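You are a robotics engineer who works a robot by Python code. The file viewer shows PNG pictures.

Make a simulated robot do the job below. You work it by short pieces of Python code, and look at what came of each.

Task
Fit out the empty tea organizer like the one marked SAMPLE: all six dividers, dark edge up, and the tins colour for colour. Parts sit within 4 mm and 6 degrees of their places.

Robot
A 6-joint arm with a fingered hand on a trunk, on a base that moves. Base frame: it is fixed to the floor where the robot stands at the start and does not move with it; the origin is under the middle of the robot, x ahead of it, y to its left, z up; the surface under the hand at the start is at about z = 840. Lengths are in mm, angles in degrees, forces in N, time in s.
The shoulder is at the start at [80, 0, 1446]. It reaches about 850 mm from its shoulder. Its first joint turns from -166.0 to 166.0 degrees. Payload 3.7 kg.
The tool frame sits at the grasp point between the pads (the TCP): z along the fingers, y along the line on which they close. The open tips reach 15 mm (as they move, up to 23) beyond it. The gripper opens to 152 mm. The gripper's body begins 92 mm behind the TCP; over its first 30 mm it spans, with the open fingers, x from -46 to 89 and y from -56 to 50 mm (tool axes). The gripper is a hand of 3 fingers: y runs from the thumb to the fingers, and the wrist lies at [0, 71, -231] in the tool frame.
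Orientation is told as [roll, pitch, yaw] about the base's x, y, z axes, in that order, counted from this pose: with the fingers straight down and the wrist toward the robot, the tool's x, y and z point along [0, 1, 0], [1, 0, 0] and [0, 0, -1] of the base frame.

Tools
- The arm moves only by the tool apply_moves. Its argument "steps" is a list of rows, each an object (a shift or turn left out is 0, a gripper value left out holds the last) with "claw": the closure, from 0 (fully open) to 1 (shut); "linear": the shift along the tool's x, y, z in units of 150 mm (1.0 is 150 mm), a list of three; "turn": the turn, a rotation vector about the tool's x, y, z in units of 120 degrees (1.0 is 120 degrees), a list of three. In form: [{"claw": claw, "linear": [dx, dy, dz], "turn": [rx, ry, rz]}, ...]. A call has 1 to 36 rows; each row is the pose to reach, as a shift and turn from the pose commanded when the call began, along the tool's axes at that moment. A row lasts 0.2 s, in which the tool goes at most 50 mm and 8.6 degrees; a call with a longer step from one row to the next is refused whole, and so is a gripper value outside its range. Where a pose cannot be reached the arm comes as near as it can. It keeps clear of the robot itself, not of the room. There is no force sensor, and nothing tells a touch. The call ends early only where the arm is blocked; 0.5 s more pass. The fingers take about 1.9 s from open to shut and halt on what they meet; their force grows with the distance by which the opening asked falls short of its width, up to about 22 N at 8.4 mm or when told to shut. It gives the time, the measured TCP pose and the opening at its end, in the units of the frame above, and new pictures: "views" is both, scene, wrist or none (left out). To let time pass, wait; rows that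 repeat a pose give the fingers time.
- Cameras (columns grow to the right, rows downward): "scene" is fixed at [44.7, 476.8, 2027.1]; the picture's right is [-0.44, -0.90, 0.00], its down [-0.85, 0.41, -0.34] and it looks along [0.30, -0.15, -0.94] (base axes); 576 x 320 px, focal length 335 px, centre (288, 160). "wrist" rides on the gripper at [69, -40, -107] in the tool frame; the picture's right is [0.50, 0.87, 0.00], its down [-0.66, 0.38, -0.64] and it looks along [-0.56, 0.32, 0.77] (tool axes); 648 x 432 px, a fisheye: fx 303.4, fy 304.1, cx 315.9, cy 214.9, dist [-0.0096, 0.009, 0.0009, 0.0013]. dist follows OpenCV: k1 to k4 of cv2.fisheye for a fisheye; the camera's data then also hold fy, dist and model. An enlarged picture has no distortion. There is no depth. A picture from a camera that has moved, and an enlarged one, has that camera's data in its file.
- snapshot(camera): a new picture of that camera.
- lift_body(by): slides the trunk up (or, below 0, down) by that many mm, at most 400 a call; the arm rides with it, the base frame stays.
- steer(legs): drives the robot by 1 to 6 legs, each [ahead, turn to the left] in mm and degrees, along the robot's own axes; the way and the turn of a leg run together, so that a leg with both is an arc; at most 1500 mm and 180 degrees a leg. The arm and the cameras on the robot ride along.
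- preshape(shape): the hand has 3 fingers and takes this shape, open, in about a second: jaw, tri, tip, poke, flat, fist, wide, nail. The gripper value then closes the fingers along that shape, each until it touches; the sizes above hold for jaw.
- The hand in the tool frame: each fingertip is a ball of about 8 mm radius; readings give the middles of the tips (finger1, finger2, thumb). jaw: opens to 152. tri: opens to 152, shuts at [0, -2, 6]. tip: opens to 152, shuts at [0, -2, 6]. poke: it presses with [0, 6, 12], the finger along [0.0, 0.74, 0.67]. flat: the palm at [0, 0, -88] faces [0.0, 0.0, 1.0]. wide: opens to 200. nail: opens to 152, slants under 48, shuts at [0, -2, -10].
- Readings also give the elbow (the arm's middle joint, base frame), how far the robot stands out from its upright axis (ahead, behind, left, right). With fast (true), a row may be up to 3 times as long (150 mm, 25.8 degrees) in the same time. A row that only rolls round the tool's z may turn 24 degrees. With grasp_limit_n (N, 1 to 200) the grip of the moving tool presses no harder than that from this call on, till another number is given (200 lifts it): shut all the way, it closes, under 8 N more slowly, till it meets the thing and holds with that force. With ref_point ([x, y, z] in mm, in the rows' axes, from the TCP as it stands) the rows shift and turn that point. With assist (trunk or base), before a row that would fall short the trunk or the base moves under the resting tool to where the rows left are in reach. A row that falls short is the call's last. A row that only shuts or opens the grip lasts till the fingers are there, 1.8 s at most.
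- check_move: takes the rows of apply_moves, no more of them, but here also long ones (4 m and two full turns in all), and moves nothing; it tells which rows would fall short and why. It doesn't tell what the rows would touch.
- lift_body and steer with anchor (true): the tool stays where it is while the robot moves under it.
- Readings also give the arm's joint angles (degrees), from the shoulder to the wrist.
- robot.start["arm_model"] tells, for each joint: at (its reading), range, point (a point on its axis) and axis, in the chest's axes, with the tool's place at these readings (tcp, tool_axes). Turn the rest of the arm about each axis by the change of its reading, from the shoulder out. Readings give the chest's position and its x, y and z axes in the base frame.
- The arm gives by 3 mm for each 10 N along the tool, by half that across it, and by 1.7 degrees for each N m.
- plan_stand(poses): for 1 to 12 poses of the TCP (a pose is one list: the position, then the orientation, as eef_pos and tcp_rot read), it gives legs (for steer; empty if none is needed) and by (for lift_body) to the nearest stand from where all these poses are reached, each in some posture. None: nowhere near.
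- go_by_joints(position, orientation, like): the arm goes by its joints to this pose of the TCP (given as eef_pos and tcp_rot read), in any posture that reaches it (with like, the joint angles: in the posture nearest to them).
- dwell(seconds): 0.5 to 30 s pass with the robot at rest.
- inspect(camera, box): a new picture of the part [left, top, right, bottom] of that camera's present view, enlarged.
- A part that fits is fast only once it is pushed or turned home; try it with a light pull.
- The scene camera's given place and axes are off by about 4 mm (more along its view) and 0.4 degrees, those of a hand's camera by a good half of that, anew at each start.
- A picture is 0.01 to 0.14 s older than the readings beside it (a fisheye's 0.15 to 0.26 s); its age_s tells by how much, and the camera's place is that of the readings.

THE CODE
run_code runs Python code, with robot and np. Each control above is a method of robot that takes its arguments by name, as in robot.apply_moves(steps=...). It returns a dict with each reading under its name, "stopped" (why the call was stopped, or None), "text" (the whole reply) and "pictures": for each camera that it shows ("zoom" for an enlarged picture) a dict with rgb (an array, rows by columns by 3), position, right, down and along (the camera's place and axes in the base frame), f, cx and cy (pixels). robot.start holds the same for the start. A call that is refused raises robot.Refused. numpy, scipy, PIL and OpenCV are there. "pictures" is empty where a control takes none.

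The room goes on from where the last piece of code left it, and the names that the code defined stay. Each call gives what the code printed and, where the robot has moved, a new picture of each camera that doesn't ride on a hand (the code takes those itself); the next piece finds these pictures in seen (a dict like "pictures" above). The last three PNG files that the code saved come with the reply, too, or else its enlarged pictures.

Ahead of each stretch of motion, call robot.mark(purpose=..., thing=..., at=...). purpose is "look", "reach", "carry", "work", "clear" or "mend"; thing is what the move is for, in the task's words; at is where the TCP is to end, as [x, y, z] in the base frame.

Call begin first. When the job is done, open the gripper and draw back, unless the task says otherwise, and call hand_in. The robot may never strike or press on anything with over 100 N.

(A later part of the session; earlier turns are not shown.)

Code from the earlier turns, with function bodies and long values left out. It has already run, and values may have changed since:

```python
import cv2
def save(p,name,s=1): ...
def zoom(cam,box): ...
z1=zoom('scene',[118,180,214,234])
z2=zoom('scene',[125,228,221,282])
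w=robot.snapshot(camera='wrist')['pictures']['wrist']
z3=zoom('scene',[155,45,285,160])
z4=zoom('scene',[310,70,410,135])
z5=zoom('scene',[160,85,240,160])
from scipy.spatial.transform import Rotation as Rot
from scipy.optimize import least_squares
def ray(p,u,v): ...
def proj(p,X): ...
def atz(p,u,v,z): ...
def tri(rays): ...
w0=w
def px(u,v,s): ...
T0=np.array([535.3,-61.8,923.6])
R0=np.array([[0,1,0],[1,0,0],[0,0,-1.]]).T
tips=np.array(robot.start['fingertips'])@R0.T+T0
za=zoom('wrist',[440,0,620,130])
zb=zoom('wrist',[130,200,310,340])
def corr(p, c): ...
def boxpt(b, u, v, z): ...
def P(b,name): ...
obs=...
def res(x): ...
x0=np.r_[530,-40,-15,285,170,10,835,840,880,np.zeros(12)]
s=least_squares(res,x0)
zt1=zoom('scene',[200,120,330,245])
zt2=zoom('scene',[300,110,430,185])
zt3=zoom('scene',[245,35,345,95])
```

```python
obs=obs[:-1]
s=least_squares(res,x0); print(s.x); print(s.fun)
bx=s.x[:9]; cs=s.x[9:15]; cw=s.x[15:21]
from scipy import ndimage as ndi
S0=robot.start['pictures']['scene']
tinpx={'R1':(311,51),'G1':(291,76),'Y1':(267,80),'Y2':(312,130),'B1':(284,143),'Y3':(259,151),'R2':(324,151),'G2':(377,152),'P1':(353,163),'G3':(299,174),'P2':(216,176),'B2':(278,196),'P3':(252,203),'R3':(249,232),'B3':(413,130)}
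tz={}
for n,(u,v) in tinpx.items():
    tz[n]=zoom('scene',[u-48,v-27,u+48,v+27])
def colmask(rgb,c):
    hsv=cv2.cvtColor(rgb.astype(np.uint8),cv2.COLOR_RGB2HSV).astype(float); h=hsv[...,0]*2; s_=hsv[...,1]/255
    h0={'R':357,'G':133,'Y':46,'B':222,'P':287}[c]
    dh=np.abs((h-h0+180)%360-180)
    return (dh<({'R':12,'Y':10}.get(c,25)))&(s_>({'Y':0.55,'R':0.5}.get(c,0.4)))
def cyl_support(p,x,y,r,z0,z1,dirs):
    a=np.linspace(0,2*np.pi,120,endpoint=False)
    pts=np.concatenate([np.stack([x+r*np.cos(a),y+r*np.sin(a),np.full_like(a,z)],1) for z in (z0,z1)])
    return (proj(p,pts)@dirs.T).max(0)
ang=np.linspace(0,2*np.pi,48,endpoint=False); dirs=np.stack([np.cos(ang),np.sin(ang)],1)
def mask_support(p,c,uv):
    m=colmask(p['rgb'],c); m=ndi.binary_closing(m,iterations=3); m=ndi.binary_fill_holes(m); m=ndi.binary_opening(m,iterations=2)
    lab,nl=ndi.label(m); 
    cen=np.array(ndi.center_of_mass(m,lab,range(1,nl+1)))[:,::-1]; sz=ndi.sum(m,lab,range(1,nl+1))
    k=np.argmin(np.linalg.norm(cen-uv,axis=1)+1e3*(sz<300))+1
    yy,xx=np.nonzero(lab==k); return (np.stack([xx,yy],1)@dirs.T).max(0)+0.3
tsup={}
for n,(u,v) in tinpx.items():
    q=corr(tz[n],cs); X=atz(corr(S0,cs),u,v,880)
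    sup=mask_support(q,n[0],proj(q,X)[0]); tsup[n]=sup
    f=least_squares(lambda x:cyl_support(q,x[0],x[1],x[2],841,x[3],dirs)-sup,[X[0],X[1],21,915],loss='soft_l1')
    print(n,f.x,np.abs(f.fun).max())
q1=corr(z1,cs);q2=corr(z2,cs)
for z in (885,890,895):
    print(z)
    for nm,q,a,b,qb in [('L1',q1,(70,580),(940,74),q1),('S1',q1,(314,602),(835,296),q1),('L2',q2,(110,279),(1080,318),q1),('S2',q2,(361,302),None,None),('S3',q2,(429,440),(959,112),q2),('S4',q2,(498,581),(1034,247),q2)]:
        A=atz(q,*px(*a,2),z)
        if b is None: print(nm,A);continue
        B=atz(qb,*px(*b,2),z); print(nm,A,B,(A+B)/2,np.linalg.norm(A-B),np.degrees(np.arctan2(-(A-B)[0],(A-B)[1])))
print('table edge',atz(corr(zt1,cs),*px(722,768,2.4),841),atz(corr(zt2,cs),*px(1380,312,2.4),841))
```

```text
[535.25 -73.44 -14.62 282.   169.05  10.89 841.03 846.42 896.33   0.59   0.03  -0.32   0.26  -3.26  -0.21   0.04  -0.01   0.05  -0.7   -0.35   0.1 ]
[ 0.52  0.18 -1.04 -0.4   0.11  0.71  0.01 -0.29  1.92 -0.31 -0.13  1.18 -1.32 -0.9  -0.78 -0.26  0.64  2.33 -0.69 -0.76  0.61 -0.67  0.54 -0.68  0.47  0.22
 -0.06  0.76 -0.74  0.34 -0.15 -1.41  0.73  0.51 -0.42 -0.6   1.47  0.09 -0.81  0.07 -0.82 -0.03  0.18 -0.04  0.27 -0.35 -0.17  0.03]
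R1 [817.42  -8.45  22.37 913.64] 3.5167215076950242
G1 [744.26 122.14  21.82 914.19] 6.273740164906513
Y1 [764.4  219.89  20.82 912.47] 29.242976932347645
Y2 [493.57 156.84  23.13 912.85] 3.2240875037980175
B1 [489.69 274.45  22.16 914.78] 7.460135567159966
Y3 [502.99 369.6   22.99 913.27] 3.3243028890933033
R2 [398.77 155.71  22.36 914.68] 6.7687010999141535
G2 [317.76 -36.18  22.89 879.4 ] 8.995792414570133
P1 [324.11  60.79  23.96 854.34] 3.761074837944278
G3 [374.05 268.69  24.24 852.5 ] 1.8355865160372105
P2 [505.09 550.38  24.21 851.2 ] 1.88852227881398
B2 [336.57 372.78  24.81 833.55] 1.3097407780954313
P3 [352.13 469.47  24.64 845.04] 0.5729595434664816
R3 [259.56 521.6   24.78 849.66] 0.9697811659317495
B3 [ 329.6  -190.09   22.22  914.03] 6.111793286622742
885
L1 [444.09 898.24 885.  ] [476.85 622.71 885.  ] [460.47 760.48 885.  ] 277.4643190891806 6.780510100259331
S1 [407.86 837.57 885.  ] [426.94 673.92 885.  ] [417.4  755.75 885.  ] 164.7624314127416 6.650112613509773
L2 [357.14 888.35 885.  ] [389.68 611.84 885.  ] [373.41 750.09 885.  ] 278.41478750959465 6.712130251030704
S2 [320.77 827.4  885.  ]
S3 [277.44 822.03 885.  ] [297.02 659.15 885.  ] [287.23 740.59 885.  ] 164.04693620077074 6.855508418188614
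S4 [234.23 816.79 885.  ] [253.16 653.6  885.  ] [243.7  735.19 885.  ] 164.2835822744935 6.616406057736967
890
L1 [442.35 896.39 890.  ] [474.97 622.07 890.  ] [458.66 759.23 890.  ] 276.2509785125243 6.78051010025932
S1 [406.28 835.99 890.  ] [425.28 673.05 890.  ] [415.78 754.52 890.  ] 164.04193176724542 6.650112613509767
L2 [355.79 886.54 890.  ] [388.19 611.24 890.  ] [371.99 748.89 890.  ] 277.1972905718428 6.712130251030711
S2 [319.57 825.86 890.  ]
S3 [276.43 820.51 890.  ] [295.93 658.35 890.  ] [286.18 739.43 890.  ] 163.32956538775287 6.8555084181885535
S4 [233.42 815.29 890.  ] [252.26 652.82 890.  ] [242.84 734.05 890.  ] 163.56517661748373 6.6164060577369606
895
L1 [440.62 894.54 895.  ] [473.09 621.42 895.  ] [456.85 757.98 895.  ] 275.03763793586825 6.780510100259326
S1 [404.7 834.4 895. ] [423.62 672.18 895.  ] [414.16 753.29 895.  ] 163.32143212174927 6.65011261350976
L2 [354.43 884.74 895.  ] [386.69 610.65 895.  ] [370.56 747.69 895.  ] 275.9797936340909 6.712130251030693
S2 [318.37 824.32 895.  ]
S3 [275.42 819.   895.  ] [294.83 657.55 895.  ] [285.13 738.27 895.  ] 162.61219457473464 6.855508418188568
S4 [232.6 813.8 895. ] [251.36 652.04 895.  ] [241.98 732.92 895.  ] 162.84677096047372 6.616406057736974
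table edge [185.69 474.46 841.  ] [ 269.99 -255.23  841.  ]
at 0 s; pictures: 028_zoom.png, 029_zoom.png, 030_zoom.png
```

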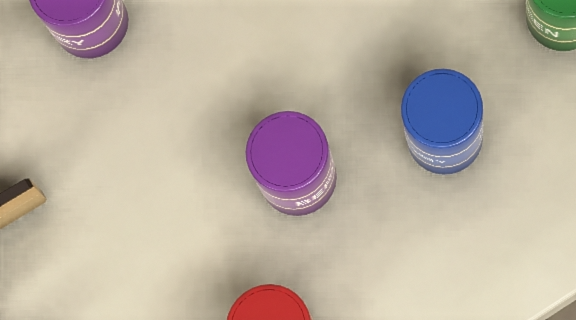

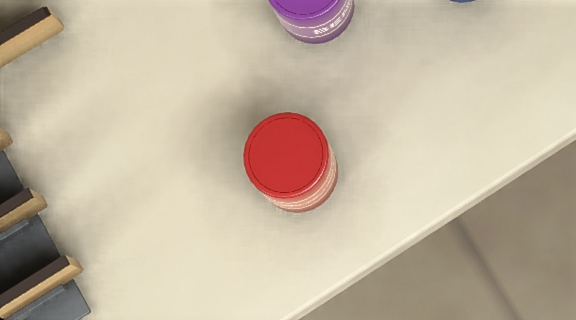

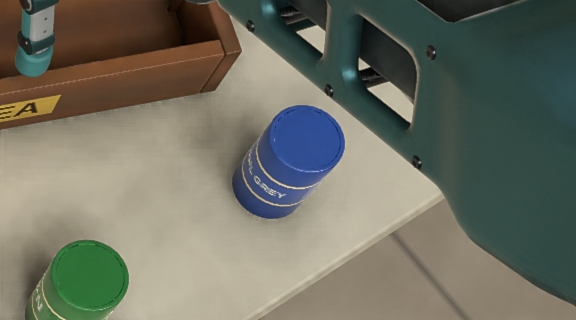

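```python
am=robot.start['arm_model']
JI=[0,1,3,4,5,6]
AX=np.array(am['axis'])[JI]; AX/=np.linalg.norm(AX,axis=1)[:,None]; PT=np.array(am['point'])[JI]; Q0=np.array(am['at'])[JI]; RG=np.array(am['range'])[JI]
TCP0=np.array(am['tcp']); RT0=np.array(am['tool_axes']).T
def rotm(a,th):
    K=np.array([[0,-a[2],a[1]],[a[2],0,-a[0]],[-a[1],a[0],0]]); return np.eye(3)+np.sin(th)*K+(1-np.cos(th))*K@K
def fk(q,full=False):
    R=np.eye(3); t=np.zeros(3); pts=[]; axs=[]
    for a,p_,d in zip(AX,PT,np.radians(np.array(q)-Q0)):
        pts.append(R@p_+t); axs.append(R@a)
        Rj=rotm(a,d); t=R@(p_-Rj@p_)+t; R=R@Rj
    if full: return R@TCP0+t,R@RT0,np.array(pts),np.array(axs)
    return R@TCP0+t,R@RT0
def Rz(a): return rotm([0,0,1],np.radians(a))
def Rtool(yaw,roll=0,pitch=0): return Rot.from_euler('xyz',[roll,pitch,yaw],degrees=True).as_matrix()@R0
def ik(p,R,q0,it=60):
    q=np.array(q0,float)
    for i in range(it):
        pp,RR,pts,axs=fk(q,True)
        e=np.r_[p-pp,200*Rot.from_matrix(R@RR.T).as_rotvec()]
        if np.linalg.norm(e)<0.05: break
        J=np.concatenate([np.cross(axs,pp-pts),200*axs],1).T
        dq=np.degrees(np.linalg.solve(J.T@J+25*np.eye(6),J.T@e)); m=np.abs(dq).max()
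        if m>20: dq*=20/m
        q=np.clip(q+dq,RG[:,0],RG[:,1])
    return q,np.linalg.norm(e)
def tochest(p,R,st):  # st = x,y,heading,chest z
    M=Rz(st[2]); return M.T@(np.array(p)-[st[0],st[1],st[3]]),M.T@R
for dz in (-100,-200,-300):
  for d in (300,400,500,600,650):
    out=[]
    for yaw in range(-180,180,30):
        best=None
        for seed in ([0,50,50,0,-90,0],[0,50,50,60,-60,yaw],[0,50,50,-60,-60,yaw],[0,50,50,0,-20,yaw*.9],[0,50,50,0,-20,-yaw*.9],[0,50,50,0,-20,170],[0,50,50,0,-20,-170]):
            q,e=ik(np.array([80+d,0,905-1446.-dz]),Rtool(yaw),seed,40)
            if e<0.5: best=q;break
        out.append('%4d:%s'%(yaw,'  --' if best is None else '%4d'%best[4]))
    print(dz,d,' '.join(out))
zr=zoom('scene',[300,150,576,320]); save(zr,'a.png',2.4)
zr=zoom('scene',[0,120,300,320]); save(zr,'b.png',2.4)
```

```text
-100 300 -180:  -- -150: -94 -120:-108  -90:  --  -60:  --  -30:  --    0:  --   30:  --   60:  --   90:  --  120:-108  150: -94
-100 400 -180:  -- -150: -89 -120:-102  -90:  --  -60:  --  -30:  --    0:  --   30:  --   60:  --   90:  --  120:-102  150: -89
-100 500 -180:  -- -150: -80 -120: -92  -90:-106  -60:  --  -30:  --    0:  --   30:  --   60:  --   90:-106  120: -92  150: -80
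-100 600 -180:  -- -150: -63 -120: -61  -90:  --  -60:  --  -30:  --    0:  --   30:  --   60:  --   90:  --  120: -61  150: -63
-100 650 -180:  -- -150:  -- -120:  --  -90:  --  -60:  --  -30:  --    0:  --   30:  --   60:  --   90:  --  120:  --  150:  --
-200 300 -180:  -- -150:  -- -120:  --  -90:  --  -60:  --  -30:  --    0:  --   30:  --   60:  --   90:  --  120:  --  150:  --
-200 400 -180:  -- -150:-108 -120:  --  -90:  --  -60:  --  -30:  --    0:  --   30:  --   60:  --   90:  --  120:  --  150:-108
-200 500 -180:  -- -150: -97 -120:-106  -90:  --  -60:  --  -30:  --    0:  --   30:  --   60:  --   90:  --  120:-106  150: -97
-200 600 -180:  -- -150: -80 -120: -88  -90:  --  -60:  --  -30:  --    0:  --   30:  --   60:  --   90:  --  120: -88  150: -80
-200 650 -180:  -- -150: -63 -120:  --  -90:  --  -60:  --  -30:  --    0:  --   30:  --   60:  --   90:  --  120:  --  150: -63
-300 300 -180:  -- -150:  -- -120:  --  -90:  --  -60:  --  -30:  --    0:  --   30:  --   60:  --   90:  --  120:  --  150:  --
-300 400 -180:  -- -150:  -- -120:  --  -90:  --  -60:  --  -30:  --    0:  --   30:  --   60:  --   90:  --  120:  --  150:  --
-300 500 -180:  -- -150:-111 -120:  --  -90:  --  -60:  --  -30:  --    0:  --   30:  --   60:  --   90:  --  120:  --  150:-111
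-300 600 -180:  -- -150: -92 -120: -99  -90:-104  -60:  --  -30:  --    0:  --   30:  --   60:  --   90:-104  120: -99  150: -92
-300 650 -180:  -- -150: -78 -120:  --  -90:  --  -60:  --  -30:  --    0:  --   30:  --   60:  --   90:  --  120:  --  150: -78
at 0 s; pictures: a.png, b.png
```

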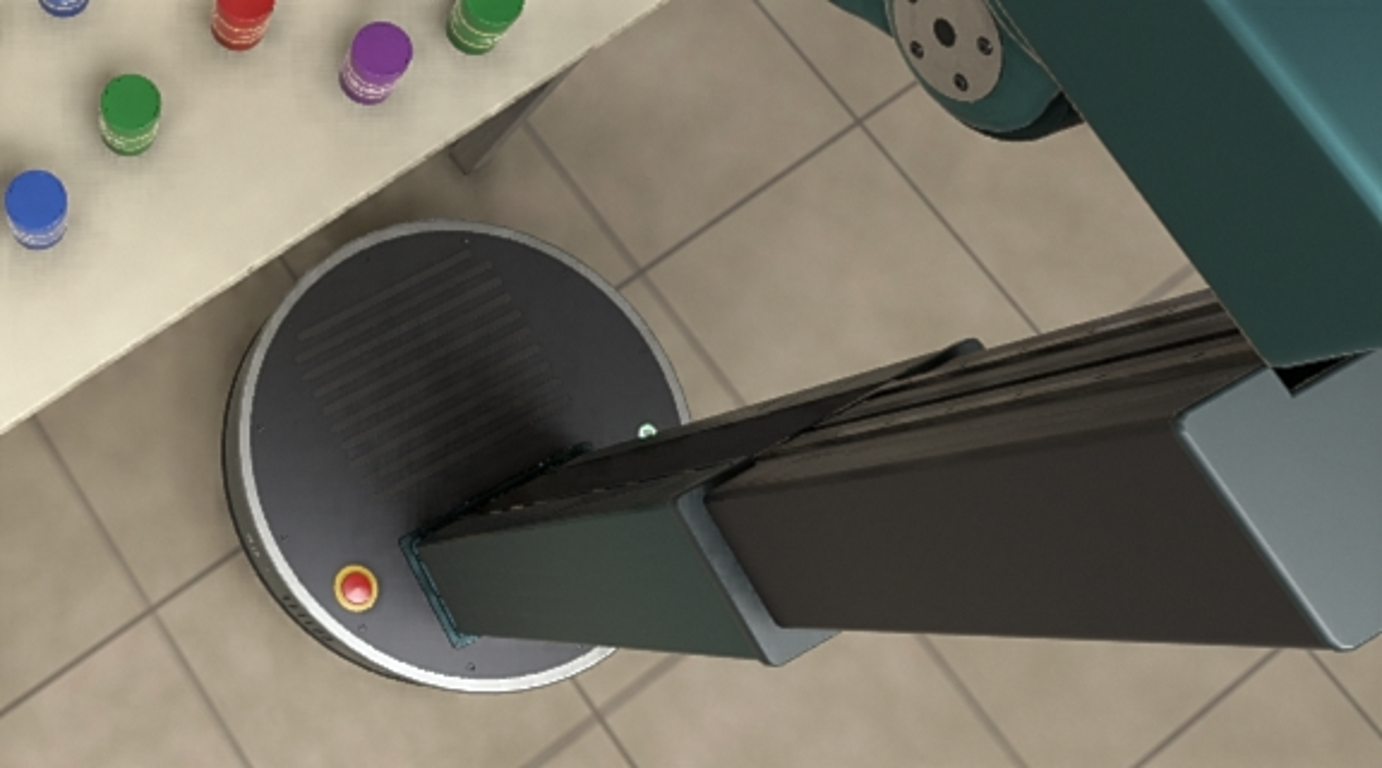

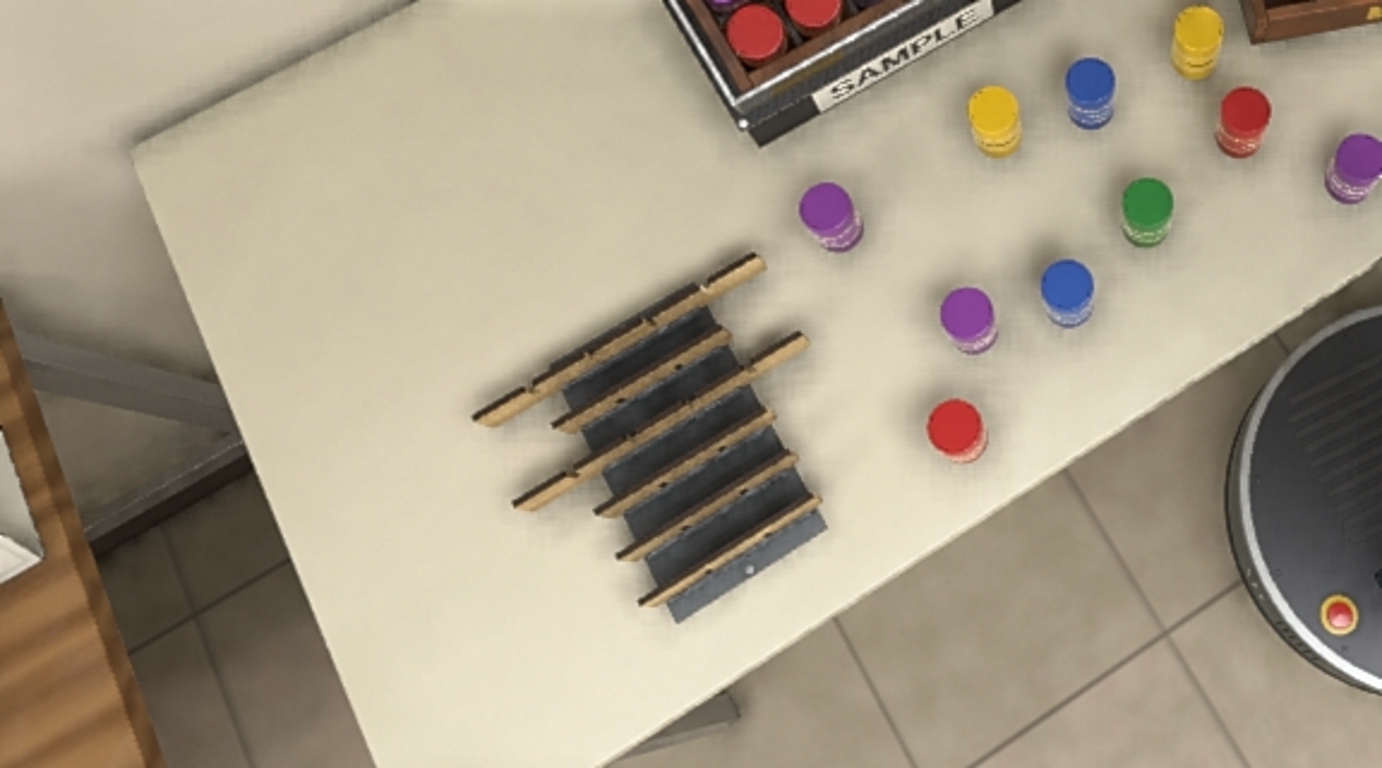

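```python
WT=RT0.T@(PT[4]-TCP0); print(WT)
SH=PT[1].copy()
l1=np.linalg.norm(PT[2]-SH); l2=np.linalg.norm(PT[4]-PT[2]); print(l1,l2)
def elev(v): return np.degrees(np.arctan2(v[2],np.hypot(v[0],v[1])))
e1_0=elev(PT[2]-SH); e2_0=elev(PT[4]-PT[2]); print(e1_0,e2_0)
wrap=lambda a:(a+180)%360-180
def sub1(a,p,q):
    p=p-a*(a@p); q=q-a*(a@q); return np.degrees(np.arctan2(a@np.cross(p,q),p@q))
def ika(p,R):
    W=p+R@WT; v=W-SH; d=np.linalg.norm(v)
    if d>l1+l2-0.01 or d<abs(l1-l2): return []
    az=np.degrees(np.arctan2(v[1],v[0])); az0=np.degrees(np.arctan2((PT[4]-SH)[1],(PT[4]-SH)[0]))
    q1=Q0[0]-wrap(az-az0)
    g=np.degrees(np.arccos((d*d-l1*l1-l2*l2)/(2*l1*l2)))  # bend
    out=[]
    sg=1
    al=np.degrees(np.arccos((d*d+l1*l1-l2*l2)/(2*d*l1)))
    e1=elev(v)-al; e2=e1+g
    q2=Q0[1]+(e1-e1_0); q3=Q0[2]+((e2-e1)-(e2_0-e1_0))
    Ra=rotm(AX[0],np.radians(q1-Q0[0]))@rotm(AX[1],np.radians(q2-Q0[1]))@rotm(AX[2],np.radians(q3-Q0[2]))
    Rw=Ra.T@R@RT0.T
    a4,a5,a6=AX[3],AX[4],AX[5]; t=Rw@a6
    cur=np.degrees(np.arccos(a4@a6)); b=np.degrees(np.arccos(np.clip(a4@t,-1,1)))
    for s_ in (-1,1):
        q5=Q0[4]+(cur+s_*b)
        m=rotm(a5,np.radians(q5-Q0[4]))@a6
        d4=sub1(a4,m,t); Rr=(rotm(a4,np.radians(d4))@rotm(a5,np.radians(q5-Q0[4]))).T@Rw
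        d6=sub1(a6,a5,Rr@a5)
        out.append(np.array([q1,q2,q3,wrap(Q0[3]+d4),q5,wrap(Q0[5]+d6)]))
    return out
def margin(q): return np.minimum(q-RG[:,0],RG[:,1]-q).min()
print(ika(TCP0,RT0))
for dz in (34,0,-50,-100,-150,-200):
  for d in (200,250,300,350,400,450,500,550,600,650):
    out=[]
    for yaw in range(0,181,15):
        ss=[q for q in ika(np.array([80+d,0,905-1446.-dz]),Rtool(yaw))]
        out.append('%4s'%('.' if not ss else '%d'%max(margin(q) for q in ss)))
    print('%4d %4d'%(dz,d),' '.join(out))
```

```text
[   0.    70.7 -230.5]
343.1350900155797 264.0749325475631
-34.18576197660564 -22.20508987371638
[array([   6.73,   49.94,   25.49,   -4.78, -115.17,   -7.2 ]), array([  6.73,  49.94,  25.49, 175.22, 115.16, 172.79])]
  34  200  -22  -21  -18  -13   -7    0    7   16   27   29   28   20   -7
  34  250  -21  -20  -17  -12   -6    0    9   18   28   35   33   16   -7
  34  300  -18  -17  -14  -10   -4    3   11   20   30   39   34   14   -7
  34  350  -13  -12  -10   -6    0    6   14   22   32   41   32   13   -7
  34  400   -4   -4   -2    0    5   11   18   26   35   43   32   13   -7
  34  450    .    .    .    .   16   18   24   31   39   47   33   13   -7
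  34  500    .    .    .    .    .    .    .   33   45   52   36   15   -7
  34  550    .    .    .    .    .    .    .    .    .    .   30   19   -7
  34  600    .    .    .    .    .    .    .    .    .    .    .    .    .
  34  650    .    .    .    .    .    .    .    .    .    .    .    .    .
   0  200  -29  -28  -25  -20  -14   -6    1   11   21   22   20   17   -7
   0  250  -28  -27  -24  -18  -12   -4    3   12   22   27   26   14   -7
   0  300  -25  -24  -21  -16  -10   -2    5   14   24   33   30   12   -7
   0  350  -21  -20  -17  -12   -6    0    8   17   26   35   29   11   -7
   0  400  -14  -13  -11   -7   -1    4   12   20   29   37   29   11   -7
   0  450    4    3    2    3    6   11   17   25   33   41   30   11   -7
   0  500    .    .    .    .    .    .   27   32   39   46   32   12   -7
   0  550    .    .    .    .    .    .    .    .   22   38   36   14   -7
   0  600    .    .    .    .    .    .    .    .    .    .    .    .    .
   0  650    .    .    .    .    .    .    .    .    .    .    .    .    .
 -50  200  -40  -39  -35  -29  -22  -14   -6    2   12   12   10    9   -7
 -50  250  -39  -37  -33  -27  -20  -12   -4    4   14   18   16   11   -7
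 -50  300  -36  -34  -31  -25  -18  -10   -2    6   15   24   23    9   -7
 -50  350  -31  -30  -27  -21  -14   -7    0    9   17   25   25    9   -7
 -50  400  -25  -24  -21  -16  -10   -3    4   12   20   28   25    9   -7
 -50  450  -14  -14  -12   -8   -3    2    9   17   25   32   25    9   -7
 -50  500    .    .    .    .    8   11   16   23   30   37   27   10   -7
 -50  550    .    .    .    .    .    .    .   33   39   45   30   11   -7
 -50  600    .    .    .    .    .    .    .    .    .    .   29   15   -7
 -50  650    .    .    .    .    .    .    .    .    .    .    .    .    .
-100  200  -52  -49  -44  -37  -30  -22  -14   -5    3    2    0    0   -7
-100  250  -50  -47  -42  -35  -28  -20  -12   -3    4    9    7    6   -7
-100  300  -46  -44  -39  -32  -25  -17   -9   -1    6   14   15    7   -7
-100  350  -41  -40  -35  -29  -22  -14   -6    1    9   16   20    6   -7
-100  400  -35  -33  -30  -24  -17  -10   -2    5   12   19   21    6   -7
-100  450  -26  -25  -22  -17  -11   -5    2    9   17   23   22    7   -7
-100  500    .   -4   -7   -6   -2    2    8   15   22   29   23    8   -7
-100  550    .    .    .    .    .    .   19   24   30   36   25    9   -7
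-100  600    .    .    .    .    .    .    .    .   19   38   30   11   -7
-100  650    .    .    .    .    .    .    .    .    .    .    .    .    .
-150  200  -64  -57  -50  -43  -36  -29  -21  -14   -7   -5   -7   -9   -9
-150  250  -60  -56  -48  -41  -33  -26  -19  -11   -4    2    0   -1   -7
-150  300  -56  -53  -46  -39  -31  -23  -16   -8   -2    4    8    4   -7
-150  350  -51  -48  -42  -35  -28  -20  -12   -5    1    7   12    4   -7
-150  400  -44  -42  -37  -31  -24  -16   -8   -1    5   10   15    4   -7
-150  450  -35  -34  -30  -25  -18  -11   -4    3    9   15   18    5   -7
-150  500  -21  -20  -18  -15  -10   -4    2    8   15   21   20    6   -7
-150  550    .    .    .    .    .    6   11   16   22   28   22    7   -7
-150  600    .    .    .    .    .    .    .    .   34   38   26    9   -7
-150  650    .    .    .    .    .    .    .    .    .    .    .   13   -7
-200  200  -53  -51  -47  -42  -37  -32  -26  -21  -17  -12  -15  -16  -17
-200  250  -58  -55  -49  -42  -36  -30  -24  -18  -14   -9   -6   -8   -8
-200  300  -63  -57  -49  -42  -34  -28  -21  -15  -10   -6   -2    0   -7
-200  350  -59  -55  -47  -40  -32  -25  -18  -12   -6   -2    1    1   -7
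-200  400  -52  -49  -43  -36  -28  -21  -14   -7   -2    2    6    2   -7
-200  450  -43  -42  -37  -31  -24  -16   -9   -3    2    7   11    3   -7
-200  500  -30  -29  -27  -22  -16  -10   -3    2    8   13   17    4   -7
-200  550    .    .    .    .   -3    0    4   10   16   21   19    5   -7
-200  600    .    .    .    .    .    .    .   23   26   30   22    7   -7
-200  650    .    .    .    .    .    .    .    .    .    .   29   10   -7
at 0 s; pictures: none, as the robot has not moved
```

```python
def tins_fit():
    out={}
    for n,(u,v) in tinpx.items():
        q=corr(tz[n],cs); X=atz(corr(S0,cs),u,v,880)
        # only the directions in which the lid makes the outline
        top=proj(q,[X[0],X[1],914])[0]; bot=proj(q,[X[0],X[1],841])[0]; up=(top-bot)/np.linalg.norm(top-bot)
        sel=dirs@up>-0.05
        f=least_squares(lambda x:(cyl_support(q,x[0],x[1],x[2],841,914,dirs)-tsup[n])[sel],[X[0],X[1],23],loss='soft_l1')
        out[n]=f.x
    return out
TIN=tins_fit()
for n in TIN: print(n,TIN[n])
def solve_sh(p,R,sh):
    ss=ika(np.array(p)-np.array(sh)+SH,R)
    if not ss: return None,-99,0
    q=ss[0]; m=np.minimum(q-RG[:,0],RG[:,1]-q)[1:]
    return q,m.min(),m
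RK={'L1':(458.7,759.2),'S1':(415.8,754.5),'L2':(372,748.9),'S2':(329,744),'S3':(286.2,739.4),'S4':(242.8,734)}
def best_div(sh,src,dst,rots,sgn,tilts=(0,),ks=range(6)):
    best=(-99,)
    for k in ks:
      for tl in tilts:
        Rg=rotm(Rz(6.7)[:,0],np.radians(tl))@Rtool(6.7+60*k)
        r1=[solve_sh([*src,z],Rg,sh) for z in (885,950)]
        if any(r[0] is None or np.sign(r[0][5])!=sgn for r in r1): continue
        for ro in rots:
            r2=[solve_sh([*dst,z],Rz(ro)@Rg,sh) for z in (885,960)]
            if any(r[0] is None or np.sign(r[0][5])!=sgn for r in r2): continue
            m=min(r[1] for r in r1+r2)
            if m>best[0]: best=(round(m,1),k,tl,ro)
    return best
LD=[boxpt(bx,0,v,0)[:2] for v in (28.5,-28.5)]
resu=[]
for sgn in (1,-1):
  for xs in range(40,301,40):
    for ys in range(170,411,40):
      for zs in (1480,1440,1400,1360):
        sh=(xs,ys,zs)
        a=best_div(sh,RK['L1'],LD[1],(-21.3,158.7),sgn,(-20,-10,0,10,20))
        if a[0]<0: continue
        b=best_div(sh,RK['L2'],LD[0],(-21.3,158.7),sgn,(-20,-10,0,10,20))
        resu.append((min(a[0],b[0]),sgn,sh,a,b))
resu.sort(key=lambda r:-r[0])
for r in resu[:25]: print(r)
```

```text
R1 [816.43  -7.62  23.1 ]
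G1 [743.15 122.82  22.89]
Y1 [762.52 222.2   22.18]
Y2 [492.45 157.73  23.76]
B1 [488.71 274.91  23.27]
Y3 [501.94 369.78  23.55]
R2 [398.08 156.51  23.4 ]
G2 [309.28 -19.64  23.11]
P1 [309.85  82.29  23.09]
G3 [356.62 279.77  23.3 ]
P2 [480.38 546.31  23.14]
B2 [318.59 379.2   23.45]
P3 [334.42 469.81  23.17]
R3 [247.85 519.08  23.51]
B3 [ 329.18 -188.91   23.19]
(np.float64(10.2), -1, (240, 290, 1480), (np.float64(11.2), 2, 20, -21.3), (np.float64(10.2), 2, 20, -21.3))
(np.float64(9.1), -1, (280, 250, 1440), (np.float64(9.8), 2, 20, -21.3), (np.float64(9.1), 4, 20, 158.7))
(np.float64(8.9), 1, (240, 330, 1480), (np.float64(9.0), 0, 20, 158.7), (np.float64(8.9), 0, 20, 158.7))
(np.float64(8.8), 1, (280, 330, 1480), (np.float64(8.8), 0, 20, 158.7), (np.float64(11.1), 0, 20, 158.7))
(np.float64(8.4), 1, (280, 210, 1360), (np.float64(9.9), 0, 20, 158.7), (np.float64(8.4), 0, 20, 158.7))
(np.float64(8.1), 1, (280, 250, 1400), (np.float64(8.1), 0, 20, 158.7), (np.float64(8.3), 0, 20, 158.7))
(np.float64(7.9), 1, (280, 290, 1440), (np.float64(7.9), 0, 20, 158.7), (np.float64(9.3), 0, 20, 158.7))
(np.float64(7.5), 1, (240, 290, 1440), (np.float64(8.5), 0, 20, 158.7), (np.float64(7.5), 0, 20, 158.7))
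(np.float64(7.1), -1, (160, 290, 1440), (np.float64(13.0), 2, 20, -21.3), (np.float64(7.1), 2, 10, -21.3))
(np.float64(6.7), -1, (280, 290, 1440), (np.float64(6.7), 2, 20, -21.3), (np.float64(7.1), 4, 20, 158.7))
(np.float64(6.2), -1, (280, 330, 1480), (np.float64(6.9), 2, 10, -21.3), (np.float64(6.2), 4, 10, 158.7))
(np.float64(6.0), -1, (280, 290, 1480), (np.float64(6.0), 2, 20, -21.3), (np.float64(8.1), 4, 10, 158.7))
(np.float64(5.9), -1, (200, 290, 1440), (np.float64(16.1), 2, 20, -21.3), (np.float64(5.9), 2, 20, -21.3))
(np.float64(5.7), -1, (280, 250, 1400), (np.float64(5.7), 2, 20, -21.3), (np.float64(8.2), 4, 20, 158.7))
(np.float64(4.7), -1, (120, 290, 1400), (np.float64(17.4), 2, 20, -21.3), (np.float64(4.7), 2, 10, -21.3))
(np.float64(4.2), 1, (160, 290, 1440), (np.float64(4.2), 4, 0, -21.3), (np.float64(6.6), 0, 20, 158.7))
(np.float64(3.9), 1, (160, 250, 1400), (np.float64(3.9), 4, 10, -21.3), (np.float64(7.0), 0, 20, 158.7))
(np.float64(3.8), 1, (280, 370, 1480), (np.float64(3.8), 0, 20, 158.7), (np.float64(7.4), 0, 20, 158.7))
(np.float64(3.8), -1, (280, 330, 1440), (np.float64(3.8), 2, 20, -21.3), (np.float64(5.2), 4, 10, 158.7))
(np.float64(3.6), -1, (200, 250, 1400), (np.float64(15.2), 2, 20, -21.3), (np.float64(3.6), 2, 20, -21.3))
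(np.float64(3.3), 1, (240, 370, 1480), (np.float64(3.3), 0, 20, 158.7), (np.float64(4.6), 0, 20, 158.7))
(np.float64(2.9), 1, (120, 250, 1360), (np.float64(6.0), 4, 10, -21.3), (np.float64(2.9), 0, 20, 158.7))
(np.float64(2.6), -1, (240, 290, 1440), (np.float64(11.5), 2, 20, -21.3), (np.float64(2.6), 2, 20, -21.3))
(np.float64(2.5), 1, (280, 250, 1360), (np.float64(2.5), 0, 20, 158.7), (np.float64(3.1), 0, 20, 158.7))
(np.float64(2.5), 1, (280, 330, 1440), (np.float64(2.5), 0, 20, 158.7), (np.float64(5.2), 0, 20, 158.7))
at 0 s; pictures: none, as the robot has not moved
```

```python
za_=corr(zoom('scene',[300,150,576,320]),cs); zb_=corr(zr,cs)
print('leg R',atz(za_,*px(470,173,2.4),0),atz(za_,*px(450,153,2.4),0),atz(za_,*px(492,160,2.4),0))
print('leg L',atz(zb_,*px(740,717,2.4),0),atz(zb_,*px(728,692,2.4),0))
for z in (150,200,250,300,350):
    rim=np.array([atz(za_,*px(u,v,2.4),z)[:2] for u,v in [(237,440),(300,287),(445,220),(600,276),(688,420),(480,692),(290,590)]])
    f=least_squares(lambda x:np.linalg.norm(rim-x[:2],axis=1)-x[2],[0,0,270]); 
    print(z,f.x,[atz(za_,*px(u,v,2.4),z)[:2] for u,v in [(416,548),(585,457),(465,634)]])
for z in (900,1000,1100):
    print(z,[atz(za_,*px(u,v,2.4),z)[:2] for u,v in [(678,497),(980,342),(770,665)]])
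for z in (1500,1550,1600,1650):
    print(z,[atz(za_,*px(u,v,2.4),z)[:2] for u,v in [(1178,420),(1340,648)]])
q3=corr(z3,cs)
print('case foot',atz(q3,*px(545,757,2.4),841),atz(q3,*px(1048,472,2.4),841))
for z in (880,900,920):
    print('plate',z,[atz(q3,*px(u,v,2.4),z)[:2] for u,v in [(510,730),(1055,425),(281,347)]])
for z in (980,1000,1020,1040):
    print('top',z,[atz(q3,*px(u,v,2.4),z)[:2] for u,v in [(498,688),(1058,372),(273,308),(850,15)]])
q4=corr(z4,cs)
for z in (915,920,925,930): print('back wall top',z,atz(q4,*px(183,91,2.4),z), boxpt(bx,bx[3]/2+bx[5],bx[4]/2+bx[5],z))
zc=zoom('wrist',[500,100,640,230]); save(zc,'a.png',1.6)
zd=zoom('scene',[225,40,285,135]); save(zd,'b.png',2.4)
```

```text
leg R [ 314.64 -257.56    0.  ] [ 351.59 -247.3     0.  ] [ 317.42 -294.77    0.  ]
leg L [ 167.75 1000.5     0.  ] [ 206.85 1004.61    0.  ]
150 [  4.75 -24.81 275.08] [array([-71.29,  89.81]), array([ -69.81, -145.86]), array([-178.  ,   86.42])]
200 [  5.89 -11.5  267.76] [array([-68.13, 100.07]), array([ -66.7 , -129.33]), array([-172.  ,   96.77])]
250 [  7.02   1.81 260.44] [array([-64.98, 110.33]), array([ -63.58, -112.79]), array([-166.  ,  107.12])]
300 [  8.15  15.12 253.11] [array([-61.82, 120.59]), array([-60.46, -96.26]), array([-160.01,  117.47])]
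350 [  9.28  28.44 245.79] [array([-58.66, 130.85]), array([-57.35, -79.73]), array([-154.01,  127.82])]
900 [array([-75.73,  57.06]), array([ -80.61, -206.67]), array([-197.23,   62.04])]
1000 [array([-64.83,  94.12]), array([ -69.27, -146.24]), array([-175.56,   98.66])]
1100 [array([-53.93, 131.18]), array([-57.94, -85.81]), array([-153.89,  135.28])]
1500 [array([-63.59, 111.37]), array([-143.84,  111.78])]
1550 [array([-53.09, 145.8 ]), array([-125.76,  146.17])]
1600 [array([-42.6 , 180.24]), array([-107.67,  180.57])]
1650 [array([-32.11, 214.67]), array([-89.59, 214.96])]
case foot [594.25 585.39 841.  ] [634.44 252.42 841.  ]
plate 880 [array([599.57, 593.51]), array([641.08, 243.19]), array([885.54, 630.74])]
plate 900 [array([589.95, 591.45]), array([630.74, 247.23]), array([870.94, 628.03])]
plate 920 [array([580.34, 589.39]), array([620.4 , 251.27]), array([856.34, 625.32])]
top 980 [array([575.6 , 580.76]), array([617.67, 248.41]), array([837.53, 613.48]), array([879.47, 256.92])]
top 1000 [array([565.53, 578.75]), array([606.79, 252.74]), array([822.45, 610.84]), array([863.59, 261.08])]
top 1020 [array([555.45, 576.73]), array([595.91, 257.07]), array([807.38, 608.2 ]), array([847.72, 265.25])]
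top 1040 [array([545.37, 574.72]), array([585.03, 261.39]), array([792.3 , 605.57]), array([831.84, 269.41])]
back wall top 915 [674.17  43.35 915.  ] [665.91  49.45 915.  ]
back wall top 920 [671.35  45.29 920.  ] [665.91  49.45 920.  ]
back wall top 925 [668.54  47.23 925.  ] [665.91  49.45 925.  ]
back wall top 930 [665.72  49.17 930.  ] [665.91  49.45 930.  ]
at 0 s; pictures: a.png, b.png
```

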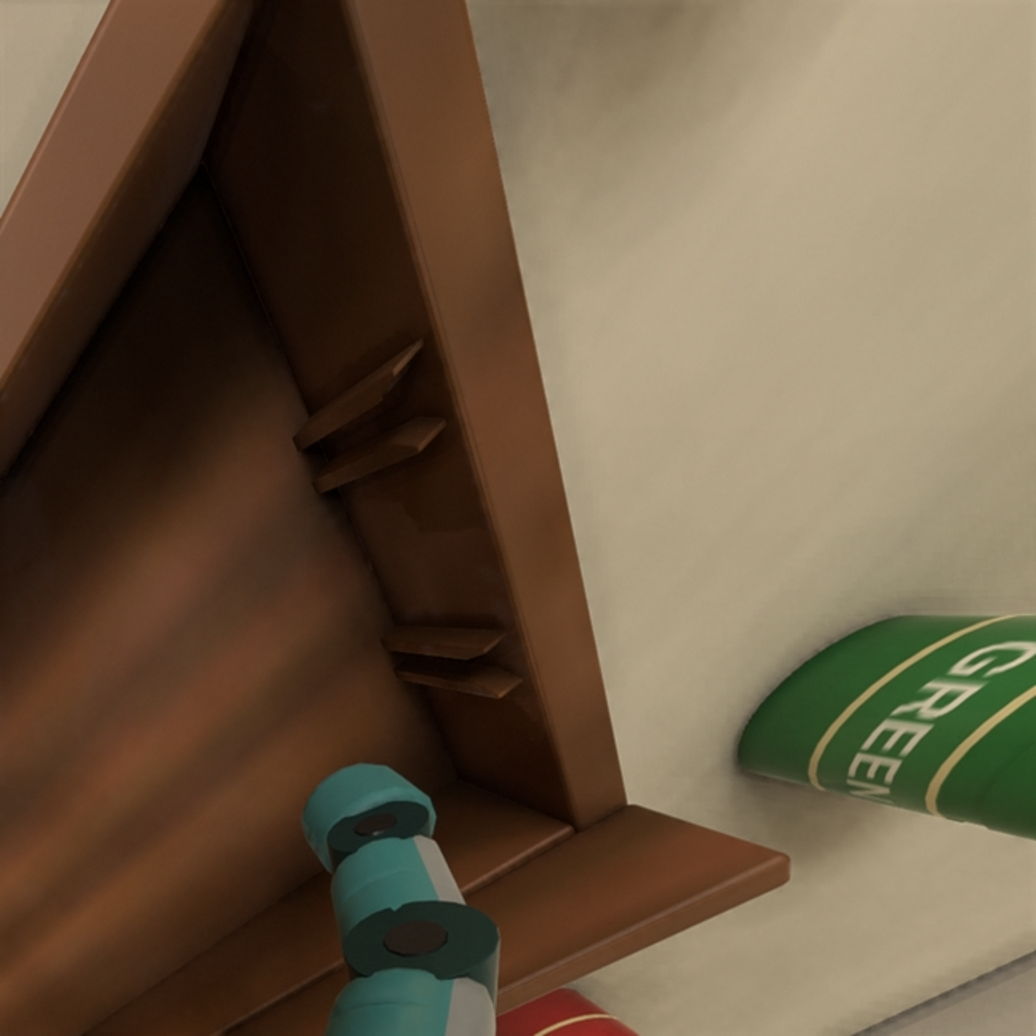

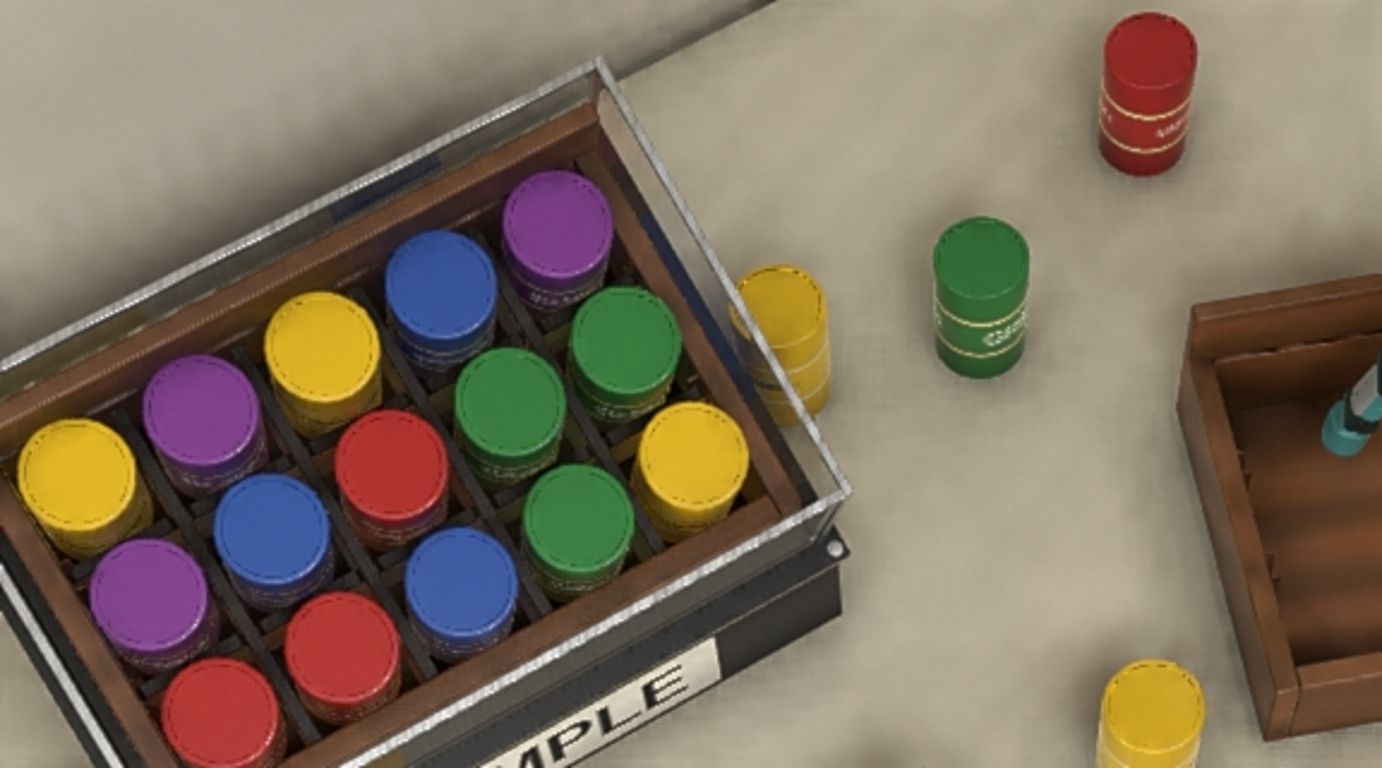

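```python
from scipy.spatial.transform import Slerp
ST={}
def upd(r):
    ST['r']=r; ST['p']=np.array(r['eef_pos']); ST['R']=Rot.from_euler('xyz',r['tcp_rot'],degrees=True).as_matrix()@R0
    ST['chest']=np.array(r['chest position']); ST['CA']=np.array(r['chest axes']).T; ST['base']=r['robot x, y, heading']
    ST['q']=np.array(r['joint angles'])[JI]
def show(r=None):
    r=r or ST['r']; print('t',r['clock'],'pos',r['eef_pos'],'rot',r['tcp_rot'],'w',r['gripper_width'],'stopped',r['stopped']); print(' q',r['joint angles'],'base',r['robot x, y, heading'],'chest',r['chest position']); print(' tips',r['fingertips'])
upd(robot.start)
CMD={'p':ST['p'].copy(),'R':ST['R'].copy(),'c':0.0}
def stand_now():
    return (ST['chest'][0],ST['chest'][1],ST['base'][2],ST['chest'][2])
def qof(p,R,st=None):
    ss=ika(*tochest(p,R,st or stand_now())); return ss[0] if ss else None
def rv(R): return np.degrees(Rot.from_matrix(R).as_rotvec())
def timed(P,Rs,C,V,acc=14,wmax=7.8):
    # dense path -> one pose for each 0.2 s row, easing in and out
    P=np.array(P); n=len(P)
    dp=np.linalg.norm(np.diff(P,axis=0),axis=1); da=np.array([np.linalg.norm(rv(Rs[i].T@Rs[i+1])) for i in range(n-1)])
    ds=np.maximum(np.maximum(dp,da*46/wmax),1e-6); v=np.array(V,float).copy(); v[0]=min(v[0],4); v[-1]=min(v[-1],3)
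    for i in range(1,n): v[i]=min(v[i],np.sqrt(v[i-1]**2+2*acc*ds[i-1]))
    for i in range(n-2,-1,-1): v[i]=min(v[i],np.sqrt(v[i+1]**2+2*acc*ds[i]))
    t=np.r_[0,np.cumsum(ds/((v[1:]+v[:-1])/2))]; N=max(1,int(np.ceil(t[-1]))); ts=np.arange(1,N+1)*t[-1]/N; ts[-1]=t[-1]
    sl=Slerp(t,Rot.from_matrix(np.array(Rs)))
    return [(np.array([np.interp(x,t,P[:,k]) for k in range(3)]),sl(x).as_matrix(),float(np.interp(x,t,C))) for x in ts]
def plan(wps,start=None,acc=14):
    # wps: dicts p,R (or yaw),c,v (mm a row on the way there),r (corner radius at this point)
    s0=start or CMD; pts=[dict(p=np.array(s0['p'],float),R=s0['R'],c=s0['c'],v=46,r=0)]
    for w_ in wps:
        l=pts[-1]; pts.append(dict(p=np.array(w_.get('p',l['p']),float),R=Rtool(w_['yaw']) if 'yaw' in w_ else w_.get('R',l['R']),c=w_.get('c',l['c']),v=w_.get('v',46),r=w_.get('r',0)))
    # state vector: position, rotation vector from the start (unwrapped about z), claw
    X=[];yw=0
    for i,a in enumerate(pts):
        e=Rot.from_matrix(a['R']@R0.T).as_euler('xyz',degrees=True)
        if i: e[2]=X[-1][5]+wrap(e[2]-X[-1][5])
        X.append(np.r_[a['p'],e,a['c']])
    X=np.array(X); L=[max(np.linalg.norm(X[i+1,:3]-X[i,:3]),np.linalg.norm(X[i+1,3:6]-X[i,3:6])*2,1e-3) for i in range(len(X)-1)]
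    D=[X[0]];V=[pts[1]['v']];cur=X[0]
    for i in range(1,len(X)):
        r=pts[i]['r'] if i<len(X)-1 else 0
        ra=min(r,L[i-1]*(0.5 if pts[i-1]['r'] else 1)); a=X[i]+(X[i-1]-X[i])*ra/L[i-1]
        for f in np.linspace(0,1,max(3,int(L[i-1]/3)))[1:]: D.append(cur+(a-cur)*f);V.append(pts[i]['v'])
        cur=a
        if r:
            rb=min(r,L[i]*(0.5 if pts[i+1]['r'] else 1)); b=X[i]+(X[i+1]-X[i])*rb/L[i]
            for f in np.linspace(0,1,max(5,int(r/1.5)))[1:]:
                D.append((1-f)**2*a+2*f*(1-f)*X[i]+f*f*b);V.append(min(max(pts[i]['v'],pts[i+1]['v']),10+5.5*np.sqrt(r)))
            cur=b
    D=np.array(D)
    return timed(D[:,:3],[Rtool(d[5],d[3],d[4]) for d in D],D[:,6],V,acc)
def rows_of(poses):
    return [dict(claw=float(np.clip(c,0,1)),linear=[float(x) for x in CMD['R'].T@(p-CMD['p'])/150],turn=[float(x) for x in rv(CMD['R'].T@R)/120]) for p,R,c in poses]
def report(poses,st=None,verbose=False):
    ms=[];prev=None;dq=0
    for p,R,c in poses:
        q=qof(p,R,st)
        if q is None: print('  out of reach',p); continue
        m=np.minimum(q-RG[:,0],RG[:,1]-q); ms.append(m)
        if prev is not None: dq=max(dq,np.abs(q-prev).max())
        prev=q
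        if verbose: print(p.round(0),Rot.from_matrix(R@R0.T).as_euler('xyz',degrees=True).round(0),round(c,2),q.round(0))
    print('rows',len(poses),'joint margins',np.min(ms,0).round(0),'max step',round(dq,1))
def check(poses):
    r=robot.check_move(steps=rows_of(poses)); print(r['text'])
def go(poses,views='none',**kw):
    r=None
    for i in range(0,len(poses),36):
        ch=poses[i:i+36]
        r=robot.apply_moves(steps=rows_of(ch),views=views if i+36>=len(poses) else 'none',**kw); upd(r)
        CMD['p'],CMD['R'],CMD['c']=ch[-1][0].copy(),ch[-1][1].copy(),ch[-1][2]
        if r['stopped']: print('STOPPED',r['text']); break
    print('err',(ST['p']-CMD['p']).round(1),rv(ST['R']@CMD['R'].T).round(2)); show(r); return r
def ride(r):
    # after the base or the trunk has moved: keep the small offset between commanded and measured
    dp=ST['R'].T@(CMD['p']-ST['p']); dR=ST['R'].T@CMD['R']; upd(r)
    CMD['p']=ST['p']+ST['R']@dp; CMD['R']=ST['R']@dR; show(r)
def world(q,st=None):
    st=st or stand_now(); p,R=fk(q); M=Rz(st[2]); return M@p+[st[0],st[1],st[3]],M@R
def arc(st,legs):
    x,y,h=st[:3]
    for a,t in legs:
        for k in range(200):
            hh=np.radians(h+t/400); x+=a/200*np.cos(hh); y+=a/200*np.sin(hh); h+=t/200
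    return (x,y,h,st[3])
s1=arc(stand_now(),[[67,52]]); s2=arc(s1,[[57,44.5],[240,0]]); print(s1,s2)
# the hand's pose over the rack at the end of the drive, taken back to the end of the first arc
pe=np.array([385,735,1085.]); Re=Rtool(-113.3); pc,Rc=tochest(pe,Re,s2); print(ika(pc,Rc)[0])
p1=Rz(s1[2])@pc+[s1[0],s1[1],s1[3]]; R1=Rz(s1[2])@Rc; print(p1,Rot.from_matrix(R1@R0.T).as_euler('xyz',degrees=True),qof(p1,R1))
```

```text
(np.float64(58.92408029604285), np.float64(28.37469312111197), 52.09999999999993, np.float64(1446.9)) (np.float64(46.33194022726587), np.float64(320.3018914344461), 96.59999999999926, np.float64(1446.9))
[ 56.39  29.74 101.85  16.71 -94.5  160.45]
[ 591.14   86.78 1085.  ] [   0.     0.  -157.8] [ -7.58  34.03  93.52   9.27 -88.5  168.53]
at 0 s; pictures: none, as the robot has not moved
```

```python
LEG1=[[67,52]]; LEG2=[[57,44.5],[260,0]]
s1=arc(stand_now(),LEG1); s2=arc(s1,LEG2); print(s2)
pe=np.array([375,745,1085.]); Re=Rtool(-103); pc,Rc=tochest(pe,Re,s2)
p1=Rz(s1[2])@pc+[s1[0],s1[1],s1[3]]; R1=Rz(s1[2])@Rc; qe=qof(p1,R1); print(p1,qe,ika(pc,Rc)[0])
qs=qof(CMD['p'],CMD['R']); print(qs)
qa=qs+np.array([0,6,22,0,2,0])
def tipsw(p,R,c):
    r=84-76*c
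    return p+np.array([[r*.866,r*.5,8],[-r*.866,r*.5,8],[0,-r,8]])@R.T
def tobox(X,b=None):
    b=bx if b is None else b; d=np.atleast_2d(X)-[b[0],b[1],0]; a=np.radians(b[2])
    return np.stack([-d[:,0]*np.sin(a)+d[:,1]*np.cos(a),d[:,0]*np.cos(a)+d[:,1]*np.sin(a),d[:,2]],1)
ss=np.linspace(0,1,200); Q=[(1-s_)**2*qs+2*s_*(1-s_)*qa+s_*s_*qe for s_ in ss]
W=[world(q) for q in Q]; C=0.78*np.clip((ss-0.15)/0.85,0,1)
poses=timed([w_[0] for w_ in W],[w_[1] for w_ in W],C,[46]*200)
for p,R,c in poses: print(p.round(0),Rot.from_matrix(R@R0.T).as_euler('xyz',degrees=True).round(0),tobox(tipsw(p,R,c)).round(0).tolist(), 'cam',(p+R@[69,-40,-107]).round(0))
report(poses); check(poses)
```

```text
(np.float64(44.033197217409196), np.float64(340.16934674645273), 96.59999999999926, np.float64(1446.9))
[ 578.74   85.14 1085.  ] [ -6.03  32.86  95.82  16.59 -91.69 159.71] [ 58.25  28.99 103.26  23.93 -98.27 152.16]
[   6.82   50.5    24.21   -4.74 -114.45   -7.12]
[545. -63. 929.] [-0. -1. -0.] [[94.0, 29.0, 922.0], [-47.0, 66.0, 923.0], [-9.0, -75.0, 919.0]] cam [ 502.    7. 1035.]
[566. -66. 942.] [-1. -5. -1.] [[96.0, 52.0, 936.0], [-46.0, 86.0, 939.0], [-5.0, -53.0, 927.0]] cam [ 518.    6. 1044.]
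[596. -71. 962.] [ -3. -11.  -3.] [[96.0, 86.0, 958.0], [-45.0, 113.0, 965.0], [2.0, -20.0, 938.0]] cam [ 542.    7. 1056.]
[623. -76. 981.] [ -5. -17.  -8.] [[90.0, 118.0, 979.0], [-42.0, 131.0, 990.0], [10.0, 15.0, 952.0]] cam [ 567.   10. 1066.]
[643. -80. 998.] [ -6. -22. -13.] [[83.0, 143.0, 998.0], [-41.0, 142.0, 1010.0], [18.0, 42.0, 964.0]] cam [ 589.   14. 1075.]
[ 658.  -84. 1013.] [ -6. -27. -19.] [[76.0, 162.0, 1015.0], [-40.0, 148.0, 1027.0], [24.0, 64.0, 976.0]] cam [ 608.   18. 1084.]
[ 668.  -86. 1027.] [ -6. -31. -26.] [[68.0, 176.0, 1032.0], [-39.0, 149.0, 1041.0], [31.0, 82.0, 987.0]] cam [ 626.   23. 1092.]
[ 675.  -87. 1039.] [ -4. -34. -34.] [[61.0, 185.0, 1046.0], [-37.0, 148.0, 1052.0], [36.0, 95.0, 998.0]] cam [ 642.   26. 1101.]
[ 678.  -87. 1049.] [ -1. -37. -42.] [[53.0, 190.0, 1059.0], [-34.0, 143.0, 1061.0], [41.0, 106.0, 1008.0]] cam [ 656.   29. 1110.]
[ 679.  -86. 1058.] [  2. -39. -51.] [[47.0, 191.0, 1070.0], [-30.0, 136.0, 1067.0], [47.0, 113.0, 1018.0]] cam [ 667.   32. 1119.]
[ 677.  -84. 1065.] [  6. -39. -61.] [[41.0, 188.0, 1079.0], [-24.0, 128.0, 1072.0], [52.0, 117.0, 1027.0]] cam [ 677.   34. 1128.]
[ 674.  -80. 1071.] [ 10. -39. -71.] [[37.0, 182.0, 1086.0], [-17.0, 118.0, 1074.0], [57.0, 118.0, 1034.0]] cam [ 685.   35. 1137.]
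[ 668.  -74. 1075.] [ 14. -37. -80.] [[34.0, 173.0, 1091.0], [-9.0, 107.0, 1076.0], [63.0, 117.0, 1041.0]] cam [ 691.   36. 1147.]
[ 662.  -67. 1078.] [ 17. -35. -89.] [[33.0, 162.0, 1093.0], [1.0, 96.0, 1075.0], [69.0, 114.0, 1047.0]] cam [ 695.   37. 1155.]
[ 654.  -58. 1080.] [ 18. -32. -97.] [[35.0, 150.0, 1094.0], [13.0, 84.0, 1074.0], [77.0, 109.0, 1051.0]] cam [ 697.   37. 1163.]
[ 646.  -47. 1080.] [  20.  -28. -104.] [[38.0, 135.0, 1093.0], [27.0, 71.0, 1073.0], [85.0, 103.0, 1055.0]] cam [ 697.   37. 1170.]
[ 637.  -34. 1080.] [  20.  -24. -111.] [[45.0, 120.0, 1091.0], [42.0, 58.0, 1071.0], [94.0, 95.0, 1058.0]] cam [ 695.   37. 1177.]
[ 628.  -20. 1080.] [  19.  -20. -117.] [[53.0, 103.0, 1088.0], [59.0, 46.0, 1070.0], [104.0, 85.0, 1061.0]] cam [ 692.   37. 1182.]
[ 619.   -4. 1079.] [  17.  -16. -123.] [[64.0, 87.0, 1085.0], [77.0, 33.0, 1069.0], [116.0, 75.0, 1063.0]] cam [ 687.   38. 1186.]
[ 610.   14. 1079.] [  15.  -12. -129.] [[77.0, 70.0, 1082.0], [96.0, 21.0, 1068.0], [129.0, 64.0, 1065.0]] cam [ 681.   39. 1189.]
[ 601.   32. 1080.] [  11.   -8. -134.] [[93.0, 52.0, 1079.0], [116.0, 8.0, 1069.0], [142.0, 52.0, 1068.0]] cam [ 673.   41. 1191.]
[ 592.   52. 1081.] [   7.   -5. -139.] [[110.0, 35.0, 1077.0], [137.0, -4.0, 1071.0], [157.0, 39.0, 1071.0]] cam [ 665.   43. 1192.]
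[ 585.   69. 1083.] [   4.   -2. -144.] [[126.0, 22.0, 1077.0], [154.0, -13.0, 1074.0], [170.0, 29.0, 1074.0]] cam [ 657.   46. 1192.]
[ 581.   80. 1084.] [   1.   -1. -146.] [[136.0, 13.0, 1077.0], [165.0, -20.0, 1076.0], [179.0, 22.0, 1076.0]] cam [ 652.   48. 1192.]
[ 579.   85. 1085.] [  -0.   -0. -147.] [[141.0, 9.0, 1077.0], [170.0, -22.0, 1077.0], [183.0, 19.0, 1077.0]] cam [ 650.   48. 1192.]
rows 25 joint margins [157.  72.  23. 147.   1.  12.] max step 8.3
every row is in reach
fingertips at the last pose, as now bent (base frame): [[581.0, 1.0, 1078.0], [503.0, 124.0, 1078.0], [648.0, 130.0, 1078.0]]
at 0 s; pictures: scene
```

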